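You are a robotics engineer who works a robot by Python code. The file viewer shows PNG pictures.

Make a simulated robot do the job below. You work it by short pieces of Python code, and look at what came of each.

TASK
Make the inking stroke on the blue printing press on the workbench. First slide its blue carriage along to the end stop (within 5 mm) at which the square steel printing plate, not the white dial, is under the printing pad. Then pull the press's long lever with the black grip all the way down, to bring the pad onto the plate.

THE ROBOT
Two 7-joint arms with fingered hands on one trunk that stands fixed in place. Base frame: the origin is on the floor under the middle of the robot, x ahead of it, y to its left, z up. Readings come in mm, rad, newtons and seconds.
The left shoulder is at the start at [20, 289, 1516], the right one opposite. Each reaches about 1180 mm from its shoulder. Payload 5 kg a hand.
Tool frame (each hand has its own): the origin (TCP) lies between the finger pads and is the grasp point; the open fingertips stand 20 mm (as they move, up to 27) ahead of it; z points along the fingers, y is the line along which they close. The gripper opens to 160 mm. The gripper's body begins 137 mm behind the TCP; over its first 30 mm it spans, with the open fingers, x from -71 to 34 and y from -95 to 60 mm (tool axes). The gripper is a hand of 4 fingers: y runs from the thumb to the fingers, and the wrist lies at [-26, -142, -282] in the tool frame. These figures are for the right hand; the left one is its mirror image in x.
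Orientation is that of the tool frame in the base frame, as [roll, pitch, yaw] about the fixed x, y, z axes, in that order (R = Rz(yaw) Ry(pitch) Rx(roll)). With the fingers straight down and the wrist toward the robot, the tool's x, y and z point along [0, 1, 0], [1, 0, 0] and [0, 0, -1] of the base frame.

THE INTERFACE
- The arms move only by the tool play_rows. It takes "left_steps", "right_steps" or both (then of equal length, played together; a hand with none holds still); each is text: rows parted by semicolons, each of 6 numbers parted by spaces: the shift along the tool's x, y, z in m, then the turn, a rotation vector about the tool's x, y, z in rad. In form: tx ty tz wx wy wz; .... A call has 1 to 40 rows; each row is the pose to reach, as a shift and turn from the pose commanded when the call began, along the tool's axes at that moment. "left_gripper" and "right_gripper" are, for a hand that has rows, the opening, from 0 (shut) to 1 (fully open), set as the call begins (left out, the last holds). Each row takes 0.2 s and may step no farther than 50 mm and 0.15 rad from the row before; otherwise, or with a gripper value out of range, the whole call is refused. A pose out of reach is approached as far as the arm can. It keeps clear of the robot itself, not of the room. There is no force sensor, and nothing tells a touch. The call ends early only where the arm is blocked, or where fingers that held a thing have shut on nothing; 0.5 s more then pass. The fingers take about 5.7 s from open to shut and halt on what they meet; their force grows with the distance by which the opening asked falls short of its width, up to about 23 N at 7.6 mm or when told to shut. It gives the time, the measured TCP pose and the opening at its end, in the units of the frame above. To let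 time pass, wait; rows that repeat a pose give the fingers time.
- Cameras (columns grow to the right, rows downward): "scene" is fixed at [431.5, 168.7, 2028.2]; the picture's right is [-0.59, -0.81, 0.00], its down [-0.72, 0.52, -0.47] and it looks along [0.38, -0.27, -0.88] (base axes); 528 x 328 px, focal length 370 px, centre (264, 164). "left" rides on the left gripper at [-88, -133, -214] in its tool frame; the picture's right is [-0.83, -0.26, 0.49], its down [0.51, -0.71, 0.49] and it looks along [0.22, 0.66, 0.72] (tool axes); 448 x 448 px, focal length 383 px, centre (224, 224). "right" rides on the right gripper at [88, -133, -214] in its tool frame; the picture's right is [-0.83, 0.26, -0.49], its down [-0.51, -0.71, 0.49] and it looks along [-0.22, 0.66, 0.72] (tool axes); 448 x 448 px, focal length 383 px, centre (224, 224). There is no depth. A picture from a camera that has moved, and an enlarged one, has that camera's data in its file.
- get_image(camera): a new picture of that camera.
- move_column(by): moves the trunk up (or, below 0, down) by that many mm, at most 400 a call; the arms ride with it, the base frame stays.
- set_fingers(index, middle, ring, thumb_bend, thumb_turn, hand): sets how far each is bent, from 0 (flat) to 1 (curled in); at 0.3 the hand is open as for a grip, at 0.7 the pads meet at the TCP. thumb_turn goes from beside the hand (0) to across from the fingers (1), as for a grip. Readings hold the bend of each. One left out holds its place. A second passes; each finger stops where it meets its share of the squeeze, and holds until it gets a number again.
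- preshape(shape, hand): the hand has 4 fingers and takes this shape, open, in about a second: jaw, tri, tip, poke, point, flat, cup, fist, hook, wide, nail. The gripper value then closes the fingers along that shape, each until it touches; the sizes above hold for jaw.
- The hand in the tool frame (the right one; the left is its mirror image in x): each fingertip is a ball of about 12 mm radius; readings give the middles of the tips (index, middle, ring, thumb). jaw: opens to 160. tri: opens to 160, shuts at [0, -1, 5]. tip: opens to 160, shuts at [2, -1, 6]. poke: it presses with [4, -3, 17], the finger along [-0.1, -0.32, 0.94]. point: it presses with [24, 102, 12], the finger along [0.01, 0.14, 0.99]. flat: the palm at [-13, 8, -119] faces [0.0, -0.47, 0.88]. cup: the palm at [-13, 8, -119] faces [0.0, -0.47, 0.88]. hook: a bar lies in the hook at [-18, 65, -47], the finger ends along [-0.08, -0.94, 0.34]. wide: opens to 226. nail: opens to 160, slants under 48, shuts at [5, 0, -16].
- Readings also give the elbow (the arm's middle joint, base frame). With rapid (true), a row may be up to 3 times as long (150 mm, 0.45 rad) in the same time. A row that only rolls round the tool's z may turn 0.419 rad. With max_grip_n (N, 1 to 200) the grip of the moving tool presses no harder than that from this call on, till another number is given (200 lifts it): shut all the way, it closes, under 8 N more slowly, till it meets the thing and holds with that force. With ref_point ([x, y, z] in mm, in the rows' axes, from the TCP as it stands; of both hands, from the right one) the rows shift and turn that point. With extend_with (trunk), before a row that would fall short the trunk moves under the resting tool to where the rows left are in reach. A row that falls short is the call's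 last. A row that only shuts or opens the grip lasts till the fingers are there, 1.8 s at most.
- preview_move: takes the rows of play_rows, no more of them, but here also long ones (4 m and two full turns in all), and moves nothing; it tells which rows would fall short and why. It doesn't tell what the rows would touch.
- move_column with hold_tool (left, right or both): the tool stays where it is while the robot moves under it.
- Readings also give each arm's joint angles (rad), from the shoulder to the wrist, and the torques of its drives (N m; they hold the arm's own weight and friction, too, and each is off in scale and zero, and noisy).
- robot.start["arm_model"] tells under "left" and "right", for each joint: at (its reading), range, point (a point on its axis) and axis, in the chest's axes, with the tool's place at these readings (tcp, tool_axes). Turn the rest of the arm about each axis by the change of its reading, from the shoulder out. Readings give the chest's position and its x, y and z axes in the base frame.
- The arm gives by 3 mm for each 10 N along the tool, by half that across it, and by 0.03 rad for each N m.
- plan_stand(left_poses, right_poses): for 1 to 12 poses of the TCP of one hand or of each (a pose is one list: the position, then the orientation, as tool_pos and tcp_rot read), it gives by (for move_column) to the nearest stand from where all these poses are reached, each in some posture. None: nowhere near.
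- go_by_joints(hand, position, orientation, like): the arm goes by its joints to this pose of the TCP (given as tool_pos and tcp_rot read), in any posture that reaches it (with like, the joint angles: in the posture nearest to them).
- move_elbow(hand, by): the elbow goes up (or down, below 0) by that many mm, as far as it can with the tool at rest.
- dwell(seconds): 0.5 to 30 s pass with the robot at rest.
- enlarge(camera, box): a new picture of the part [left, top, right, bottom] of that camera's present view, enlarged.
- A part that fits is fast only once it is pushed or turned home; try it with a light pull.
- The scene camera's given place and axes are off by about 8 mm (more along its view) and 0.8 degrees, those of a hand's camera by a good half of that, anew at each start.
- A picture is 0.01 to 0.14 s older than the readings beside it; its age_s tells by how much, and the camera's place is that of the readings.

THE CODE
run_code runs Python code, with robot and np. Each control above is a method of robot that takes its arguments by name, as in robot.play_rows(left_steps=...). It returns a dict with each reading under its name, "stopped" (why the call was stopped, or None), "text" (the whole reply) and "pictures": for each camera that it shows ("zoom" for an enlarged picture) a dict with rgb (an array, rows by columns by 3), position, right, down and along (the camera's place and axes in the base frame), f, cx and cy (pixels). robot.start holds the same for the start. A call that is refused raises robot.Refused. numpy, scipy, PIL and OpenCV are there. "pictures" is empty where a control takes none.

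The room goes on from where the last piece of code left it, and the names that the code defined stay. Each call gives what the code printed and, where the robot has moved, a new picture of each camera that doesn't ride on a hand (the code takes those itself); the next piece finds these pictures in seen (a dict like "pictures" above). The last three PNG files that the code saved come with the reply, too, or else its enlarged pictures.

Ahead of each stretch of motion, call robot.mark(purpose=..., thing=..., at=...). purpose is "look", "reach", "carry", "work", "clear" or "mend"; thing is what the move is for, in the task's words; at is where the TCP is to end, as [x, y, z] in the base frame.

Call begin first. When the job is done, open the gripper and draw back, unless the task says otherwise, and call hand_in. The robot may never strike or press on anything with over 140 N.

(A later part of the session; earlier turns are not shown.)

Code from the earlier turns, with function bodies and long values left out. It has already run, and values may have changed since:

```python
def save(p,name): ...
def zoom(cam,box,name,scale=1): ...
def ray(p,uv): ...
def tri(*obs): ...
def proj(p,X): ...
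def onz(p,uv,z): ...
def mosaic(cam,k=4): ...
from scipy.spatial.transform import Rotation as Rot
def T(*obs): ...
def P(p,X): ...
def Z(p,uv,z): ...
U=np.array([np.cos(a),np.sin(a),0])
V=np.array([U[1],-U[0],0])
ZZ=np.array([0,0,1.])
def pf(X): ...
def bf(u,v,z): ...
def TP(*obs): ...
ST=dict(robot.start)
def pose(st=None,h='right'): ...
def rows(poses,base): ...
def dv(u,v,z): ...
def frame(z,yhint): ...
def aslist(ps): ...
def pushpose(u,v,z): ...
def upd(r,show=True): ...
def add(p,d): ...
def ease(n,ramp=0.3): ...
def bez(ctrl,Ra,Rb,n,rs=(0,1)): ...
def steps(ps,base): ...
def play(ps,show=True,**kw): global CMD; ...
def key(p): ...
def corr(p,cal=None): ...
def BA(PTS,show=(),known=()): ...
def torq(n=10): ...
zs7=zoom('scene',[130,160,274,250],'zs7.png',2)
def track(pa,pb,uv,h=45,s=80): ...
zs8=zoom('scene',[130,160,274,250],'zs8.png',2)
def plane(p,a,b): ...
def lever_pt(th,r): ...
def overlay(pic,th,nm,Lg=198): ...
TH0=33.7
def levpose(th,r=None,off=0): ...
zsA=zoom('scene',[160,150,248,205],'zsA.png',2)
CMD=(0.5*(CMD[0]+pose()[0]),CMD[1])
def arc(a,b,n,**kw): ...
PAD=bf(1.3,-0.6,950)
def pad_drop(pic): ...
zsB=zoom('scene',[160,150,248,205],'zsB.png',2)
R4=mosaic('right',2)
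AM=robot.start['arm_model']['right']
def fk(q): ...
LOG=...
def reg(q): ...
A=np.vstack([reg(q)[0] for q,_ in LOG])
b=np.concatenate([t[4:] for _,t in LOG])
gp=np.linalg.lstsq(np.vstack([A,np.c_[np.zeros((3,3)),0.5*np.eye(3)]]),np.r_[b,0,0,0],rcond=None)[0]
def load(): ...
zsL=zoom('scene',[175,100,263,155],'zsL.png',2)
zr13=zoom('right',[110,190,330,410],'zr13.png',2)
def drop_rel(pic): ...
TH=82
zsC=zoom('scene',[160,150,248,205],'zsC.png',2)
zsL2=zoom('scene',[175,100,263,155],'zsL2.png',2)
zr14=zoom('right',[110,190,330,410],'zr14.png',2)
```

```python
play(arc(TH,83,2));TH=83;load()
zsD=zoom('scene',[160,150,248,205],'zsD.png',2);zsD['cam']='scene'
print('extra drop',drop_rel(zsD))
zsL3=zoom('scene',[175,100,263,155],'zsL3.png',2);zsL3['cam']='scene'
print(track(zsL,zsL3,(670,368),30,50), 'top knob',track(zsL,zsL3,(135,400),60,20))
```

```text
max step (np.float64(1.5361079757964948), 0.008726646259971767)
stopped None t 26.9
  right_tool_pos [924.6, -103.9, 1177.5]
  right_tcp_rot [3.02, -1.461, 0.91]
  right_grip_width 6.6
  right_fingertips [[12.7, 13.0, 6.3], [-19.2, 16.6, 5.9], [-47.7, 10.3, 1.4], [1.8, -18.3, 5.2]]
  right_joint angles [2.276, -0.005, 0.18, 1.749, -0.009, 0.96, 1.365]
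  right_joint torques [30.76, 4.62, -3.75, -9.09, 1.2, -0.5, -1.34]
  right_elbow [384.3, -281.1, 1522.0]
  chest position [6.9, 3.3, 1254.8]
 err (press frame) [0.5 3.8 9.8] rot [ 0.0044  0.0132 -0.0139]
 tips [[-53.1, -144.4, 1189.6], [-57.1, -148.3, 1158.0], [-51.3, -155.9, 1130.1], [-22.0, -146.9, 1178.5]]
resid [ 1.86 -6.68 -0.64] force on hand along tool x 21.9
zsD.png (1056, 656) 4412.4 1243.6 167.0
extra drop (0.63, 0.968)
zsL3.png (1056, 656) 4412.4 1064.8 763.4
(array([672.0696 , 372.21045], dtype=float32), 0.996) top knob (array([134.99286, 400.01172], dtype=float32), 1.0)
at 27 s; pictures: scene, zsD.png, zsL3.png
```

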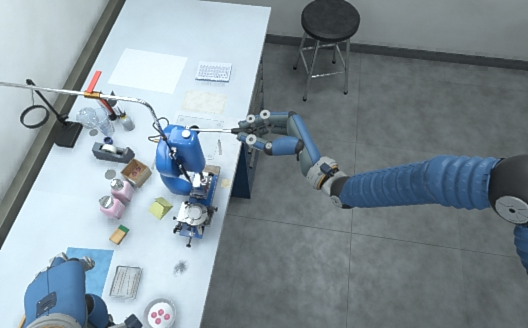

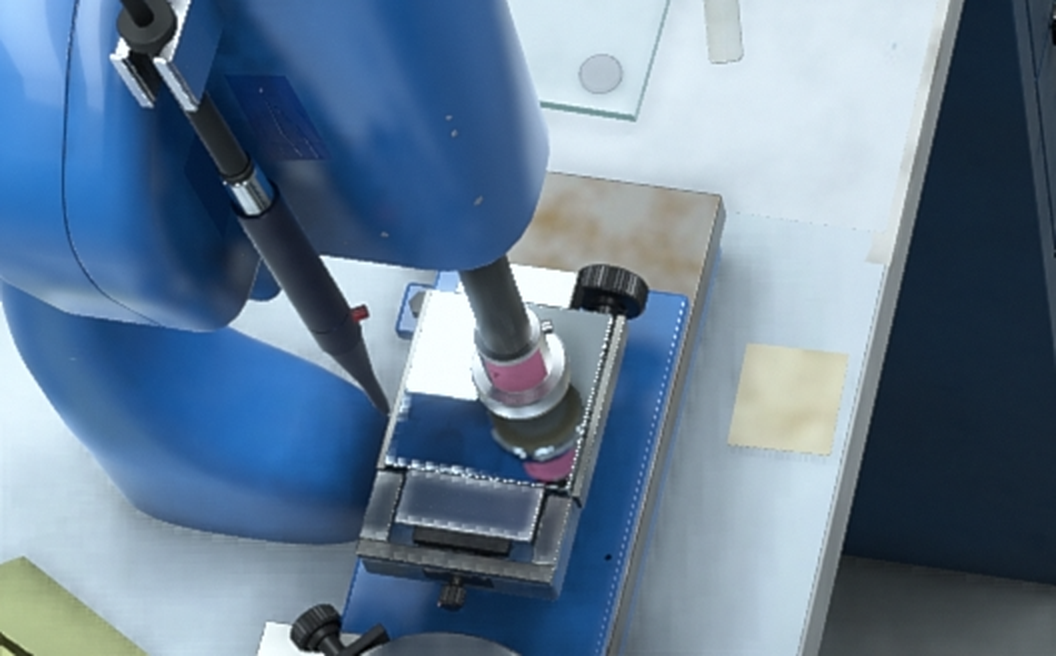

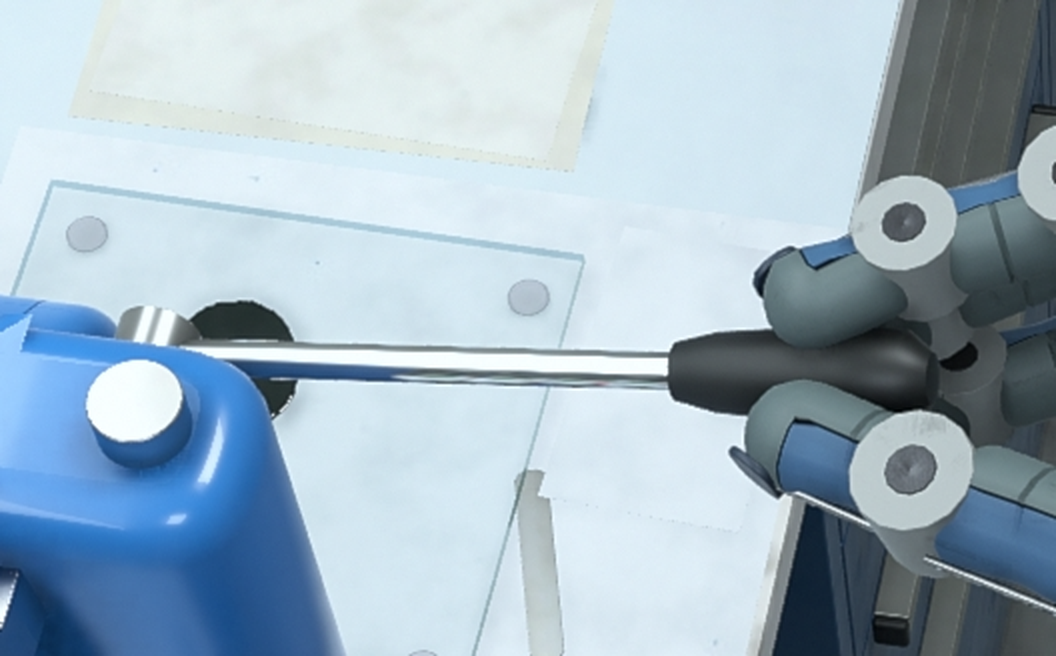

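```python
robot.mark(purpose='clear',thing='long lever with the black grip',at=[float(x) for x in levpose(78.3)[0]])
play(arc(TH,78.3,3));TH=78.3;load()
zsE=zoom('scene',[160,150,248,205],'zsE.png',2);zsE['cam']='scene'
print('extra drop',drop_rel(zsE))
zsL4=zoom('scene',[175,100,263,155],'zsL4.png',2);zsL4['cam']='scene'
print(track(zsL,zsL4,(670,368),30,50))
```

```text
max step (np.float64(5.702339059554757), 0.03239636463379037)
stopped None t 27.9
  right_tool_pos [925.2, -102.6, 1184.8]
  right_tcp_rot [3.136, -1.372, 0.793]
  right_grip_width 6.6
  right_fingertips [[12.7, 13.0, 6.3], [-19.1, 18.2, 6.0], [-47.7, 10.3, 1.4], [0.5, -18.7, 4.9]]
  right_joint angles [2.339, -0.024, 0.169, 1.756, 0.026, 0.834, 1.33]
  right_joint torques [42.22, 5.4, -2.41, -18.7, 0.8, 4.93, -0.71]
  right_elbow [363.6, -270.7, 1543.2]
  chest position [9.5, 1.6, 1255.0]
 err (press frame) [1.  2.5 2.9] rot [ 0.0041  0.0054 -0.002 ]
 tips [[-52.7, -142.1, 1196.0], [-58.0, -148.6, 1164.9], [-50.2, -158.8, 1137.8], [-21.1, -146.0, 1184.3]]
resid [ 1.36 -1.24 -0.03] force on hand along tool x 4.2
zsE.png (1056, 656) 4412.4 1243.6 167.0
extra drop (-0.3, 0.967)
zsL4.png (1056, 656) 4412.4 1064.8 763.4
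(array([668.00586, 364.29266], dtype=float32), 0.994)
at 28 s; pictures: scene, zsE.png, zsL4.png
```

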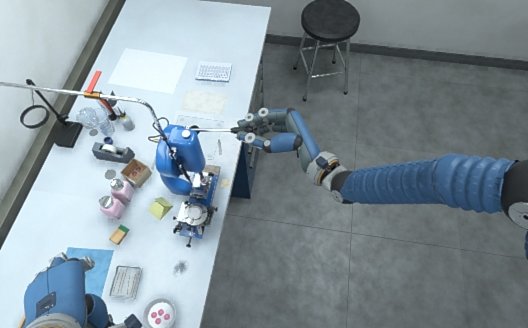

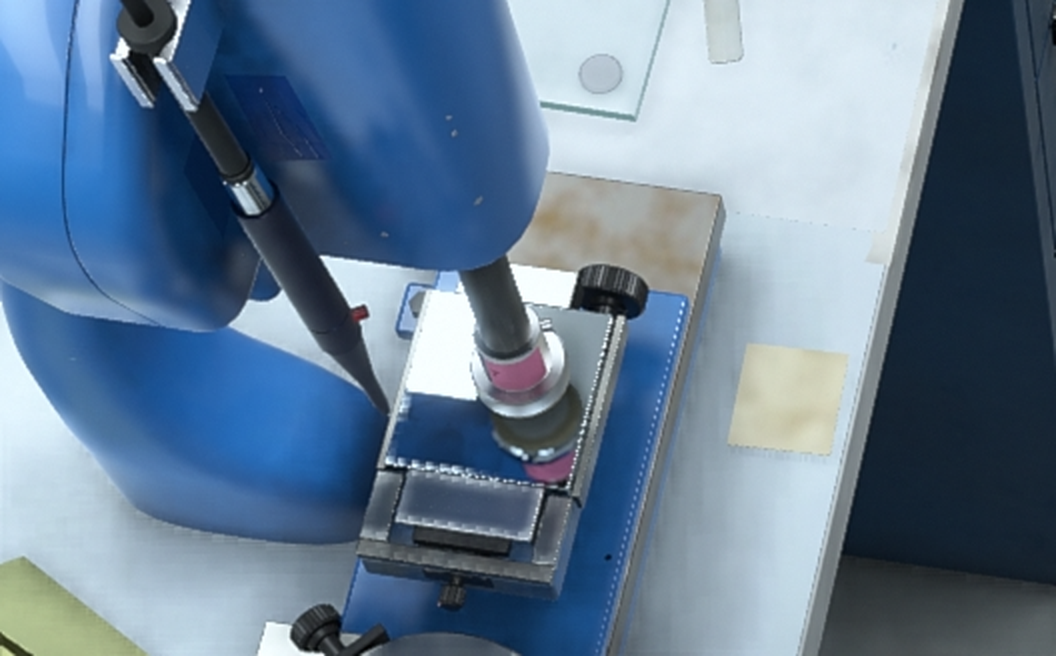

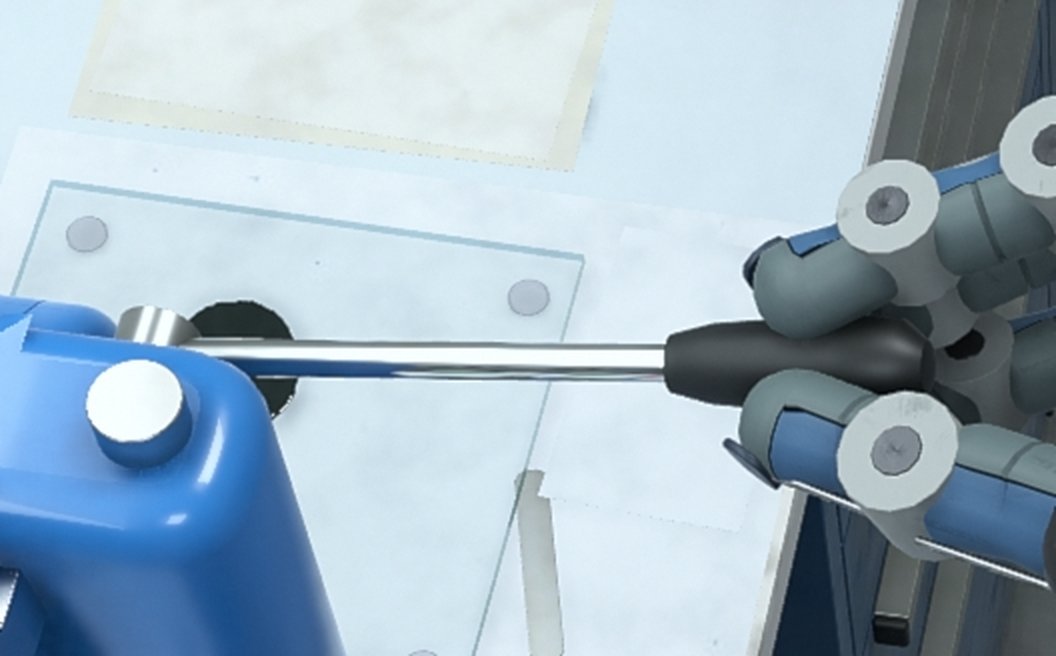

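```python
def greg(q):
    ax,pt,tcp,Rt=fk(q)
    up=(pt[3]-pt[1]);up/=np.linalg.norm(up);fo=(pt[5]-pt[3]);fo/=np.linalg.norm(fo)
    A=np.zeros((7,12))
    for j in range(7):
        for m in range(3): A[j,m]=ax[j]@np.cross(Rt[:,m],ZZ)
        if j<4: A[j,3]=ax[j]@np.cross(fo,ZZ)
        if j<3: A[j,4]=ax[j]@np.cross(up,ZZ)
        A[j,5+j]=1
    return A,np.array([np.cross(ax[j],tcp-pt[j])/1000 for j in range(7)])@Rt
w=1/np.array([1.2,1.2,1,1,.2,.2,.1])
A=np.vstack([greg(q)[0]*w[:,None] for q,_ in LOG]);b=np.concatenate([np.array(t)*w for _,t in LOG])
g2=np.linalg.lstsq(A,b,rcond=None)[0];print(g2.round(2));print(((A@g2-b).reshape(-1,7)/w).round(2))
for n,q,t in [('grasp',[2.388,-0.391,-0.192,0.955,0.129,-0.634,1.225],[48.48,11.11,-12.04,-25.38,-0.61,4.59,-0.45]),('79',[2.328,-0.021,0.173,1.756,0.03,0.857,1.328],[42.66,4.3,-1.02,-19.84,0.69,4.8,-0.69]),('83',[2.276,-0.005,0.18,1.749,-0.009,0.96,1.365],[30.76,4.62,-3.75,-9.09,1.2,-0.5,-1.34]),('now',ST['right_joint angles'],ST['right_joint torques'])]:
    A,J=greg(q);e=np.array(t)-A@g2
    print(n,e.round(2),'F tool',-np.linalg.lstsq(J*w[:,None],e*w,rcond=None)[0].round(1))
```

```text
[ 0.41  3.71  4.38 24.06 38.17 -3.9  -0.72  0.19 -0.65  0.1   0.34 -0.49]
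[[-0.89  0.08 -0.16 -0.3  -0.02 -0.09 -0.02]
 [-0.14  0.77  0.23  0.09 -0.06 -0.22 -0.05]
 [ 0.32 -0.02 -0.38  0.25  0.19  0.13  0.04]
 [-0.19 -1.21  0.14 -0.32  0.22  0.12  0.01]
 [-0.37  0.72 -0.25  0.58  0.02  0.22  0.03]
 [ 1.28 -0.34  0.43 -0.3  -0.34 -0.15 -0.02]]
grasp [-2.31  0.15 -1.43  1.4   0.3  -0.1   0.02] F tool [-0.1 -1.3 -2.8]
79 [-3.12  1.03 -4.39  1.33  1.3  -1.23  0.07] F tool [ 4.5 -5.4  0.1]
83 [-15.42   1.79  -7.87  11.21   1.86  -6.53  -0.56] F tool [20.9 -4.8  3. ]
now [-3.49  2.07 -5.61  2.67  1.37 -1.1   0.05] F tool [ 4.9 -3.5  5.2]
at 28 s; pictures: none, as the robot has not moved
```

```python
robot.mark(purpose='work',thing='long lever with the black grip',at=[float(x) for x in levpose(34.5)[0]])
play(arc(TH,34.5,10));TH=34.5
def load2():
    A,J=greg(ST['right_joint angles']);e=np.array(ST['right_joint torques'])-A@g2
    print('F tool',-np.linalg.lstsq(J*w[:,None],e*w,rcond=None)[0].round(1))
load2()
zsF=zoom('scene',[160,150,248,205],'zsF.png',2);zsF['cam']='scene'
print(pad_drop(zsF))
zr15=zoom('right',[110,190,330,410],'zr15.png',2)
```

```text
max step (np.float64(17.10523658716663), 0.09721300292093435)
stopped None t 30.3
  right_tool_pos [976.5, -50.6, 1289.3]
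  right_tcp_rot [-3.141, -0.601, 0.783]
  right_grip_width 6.2
  right_fingertips [[12.7, 13.0, 6.3], [-19.9, 18.0, 6.0], [-47.7, 10.3, 1.4], [0.6, -18.2, 4.7]]
  right_joint angles [2.412, -0.365, -0.127, 1.0, 0.04, -0.597, 1.278]
  right_joint torques [49.25, 13.31, -13.23, -26.03, -1.13, 4.34, -0.35]
  right_elbow [326.0, -134.3, 1546.4]
  chest position [9.9, 3.7, 1253.0]
 err (press frame) [ 1.7  1.  -0.7] rot [ 0.0005 -0.0011  0.0001]
 tips [[-52.1, -63.7, 1291.3], [-57.1, -90.8, 1273.1], [-49.4, -116.3, 1261.2], [-20.9, -74.6, 1285.8]]
F tool [ 1.2 -3.2 -0.3]
zsF.png (1056, 656) 4412.4 1243.6 167.0
(np.float64(1.1), 0.98, array([497.6214 , 319.74414], dtype=float32), np.float64(0.06471621360866893))
zr15.png (896, 896) 1558.4 464.2 138.4
at 30 s; pictures: scene, zsF.png, zr15.png
```

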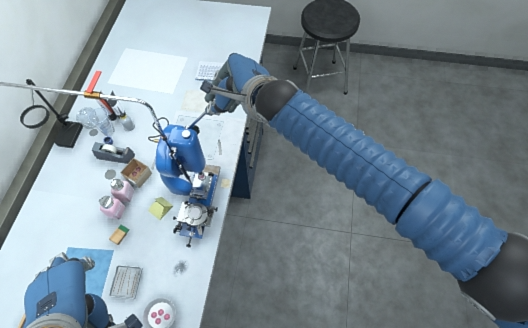

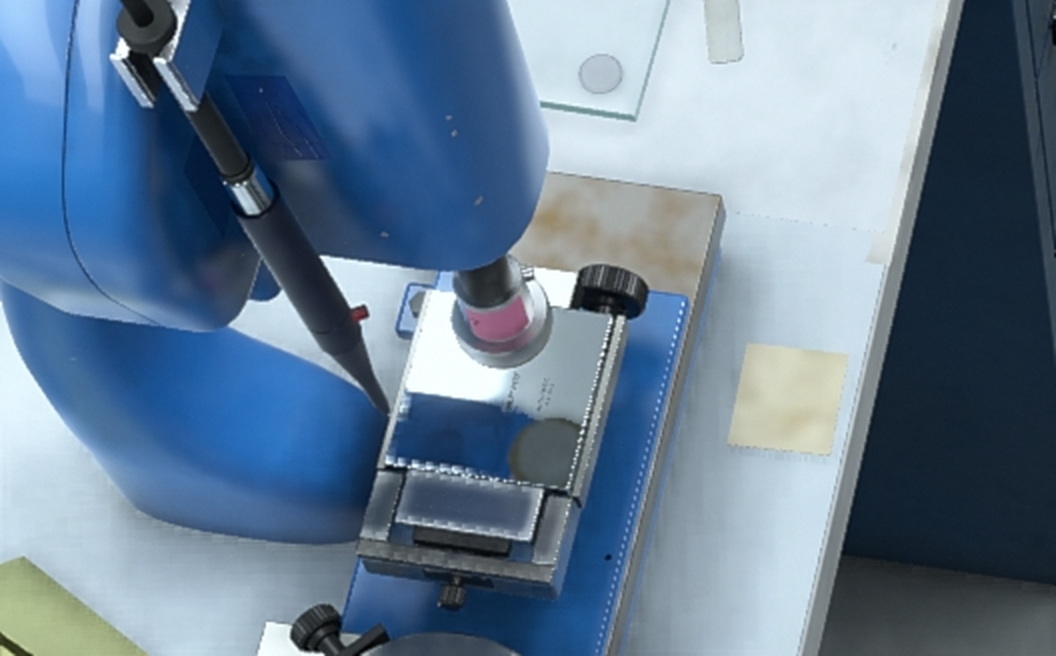

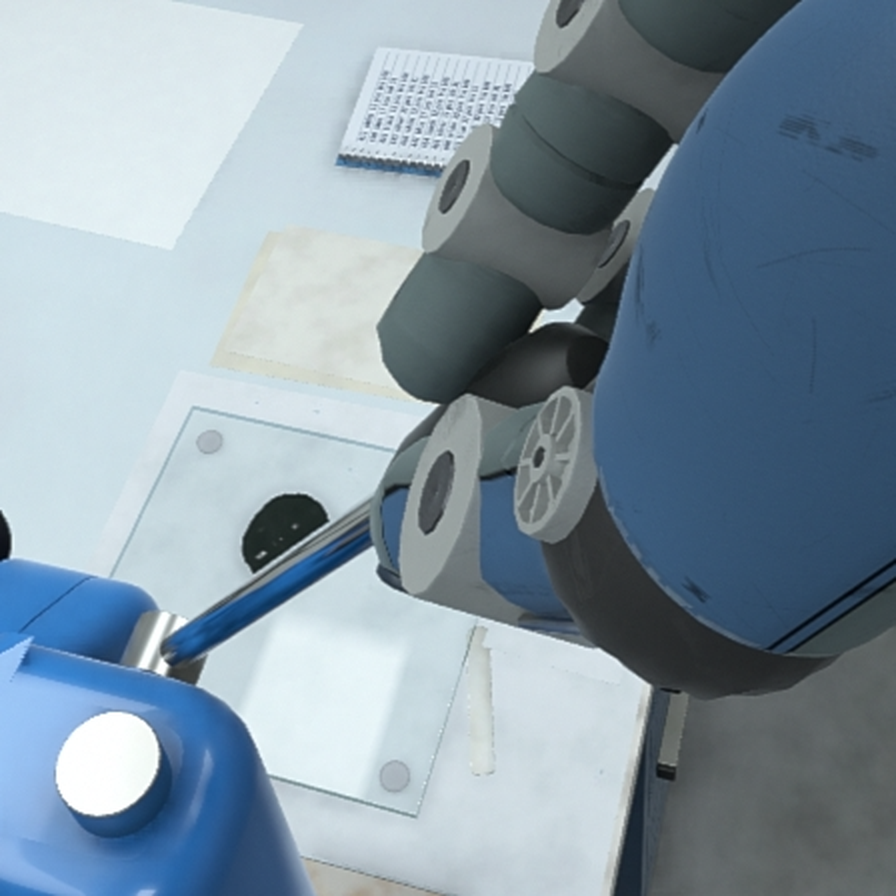

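```python
end=CMD[0]-200*V+20*U+10*ZZ
robot.mark(purpose='clear',thing='long lever with the black grip',at=[float(x) for x in end])
play([CMD]*7+bez([CMD[0],CMD[0]-100*V+10*ZZ,end],CMD[1],CMD[1],9),right_gripper=1)
zsG=zoom('scene',[160,150,248,205],'zsG.png',2);zsG['cam']='scene'
print('pad',pad_drop(zsG))
zs12=zoom('scene',[130,160,274,250],'zs12.png',2);zs12['cam']='scene'
print('dial px now',track(zs7,zs12,(480,371)),'at stop',track(zs7,zs8,(480,371)))
zs13=zoom('scene',[0,40,320,300],'zs13.png',2)
```

```text
max step (np.float64(28.432685367295406), 9.523927301435278e-17)
stopped None t 35.9
  right_tool_pos [822.5, -178.3, 1298.7]
  right_tcp_rot [3.14, -0.607, 0.785]
  right_grip_width 160.1
  right_fingertips [[10.6, 91.4, 4.8], [-19.2, 91.8, 5.9], [-48.5, 93.3, -0.3], [-0.3, -93.9, 2.9]]
  right_joint angles [2.819, -0.178, 0.005, 1.682, -0.141, -0.291, 1.25]
  right_joint torques [36.67, 5.6, -5.6, -27.36, -0.27, 4.77, -0.53]
  right_elbow [193.2, -210.2, 1659.6]
  chest position [8.9, 1.2, 1254.9]
 err (press frame) [-0.2  1.8 -1.3] rot [-0.0005  0.0049 -0.0015]
 tips [[-112.4, -265.5, 1300.9], [-112.8, -289.3, 1283.0], [-114.4, -316.9, 1271.4], [72.9, -275.7, 1296.0]]
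zsG.png (1056, 656) 4412.4 1243.6 167.0
pad (np.float64(0.0), 0.996, array([496.7738 , 318.01562], dtype=float32), np.float64(0.2267353122270492))
zs12.png (1056, 656) 2696.4 980.0 29.2
dial px now (array([477.0025 , 383.49506], dtype=float32), 0.97) at stop (array([476.9455 , 383.48438], dtype=float32), 0.97)
zs13.png (1056, 656) 933.4 666.0 312.8
at 36 s; pictures: scene, zsG.png, zs12.png, zs13.png
```

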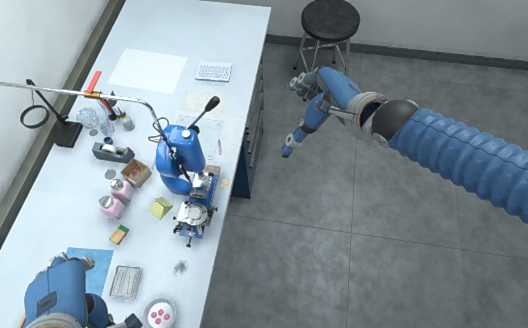

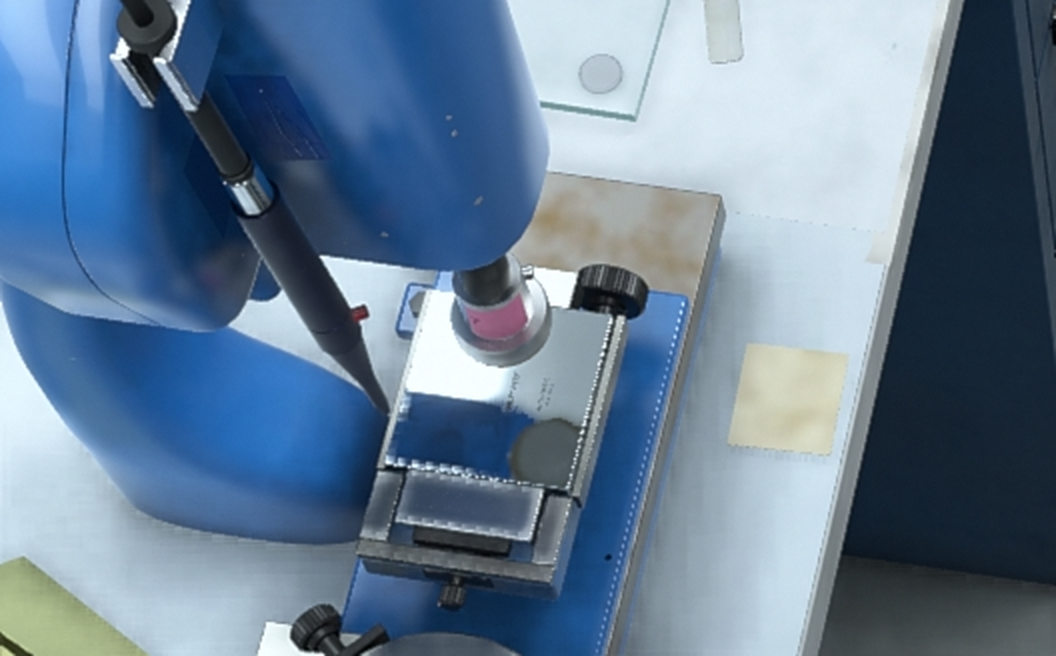

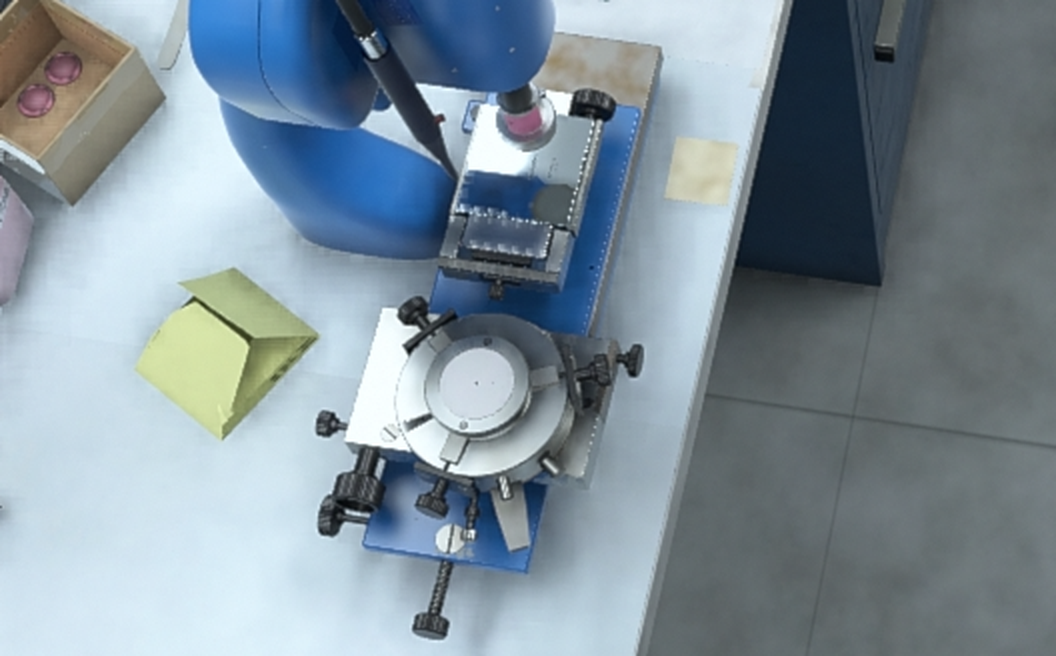

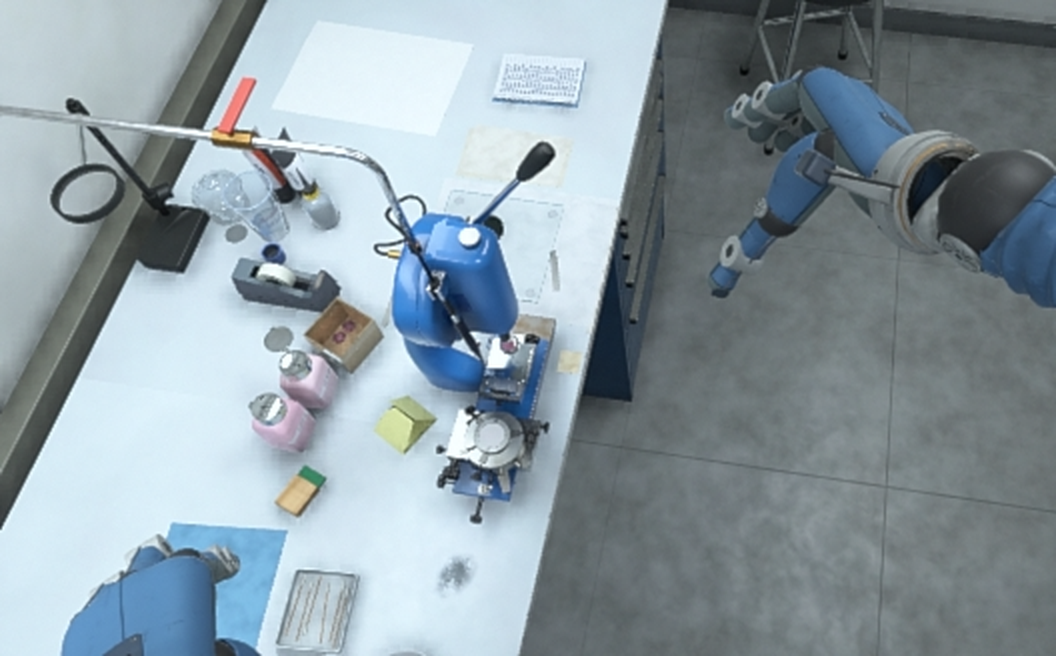

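Request:
hand_in()

```text
Handed in.
```

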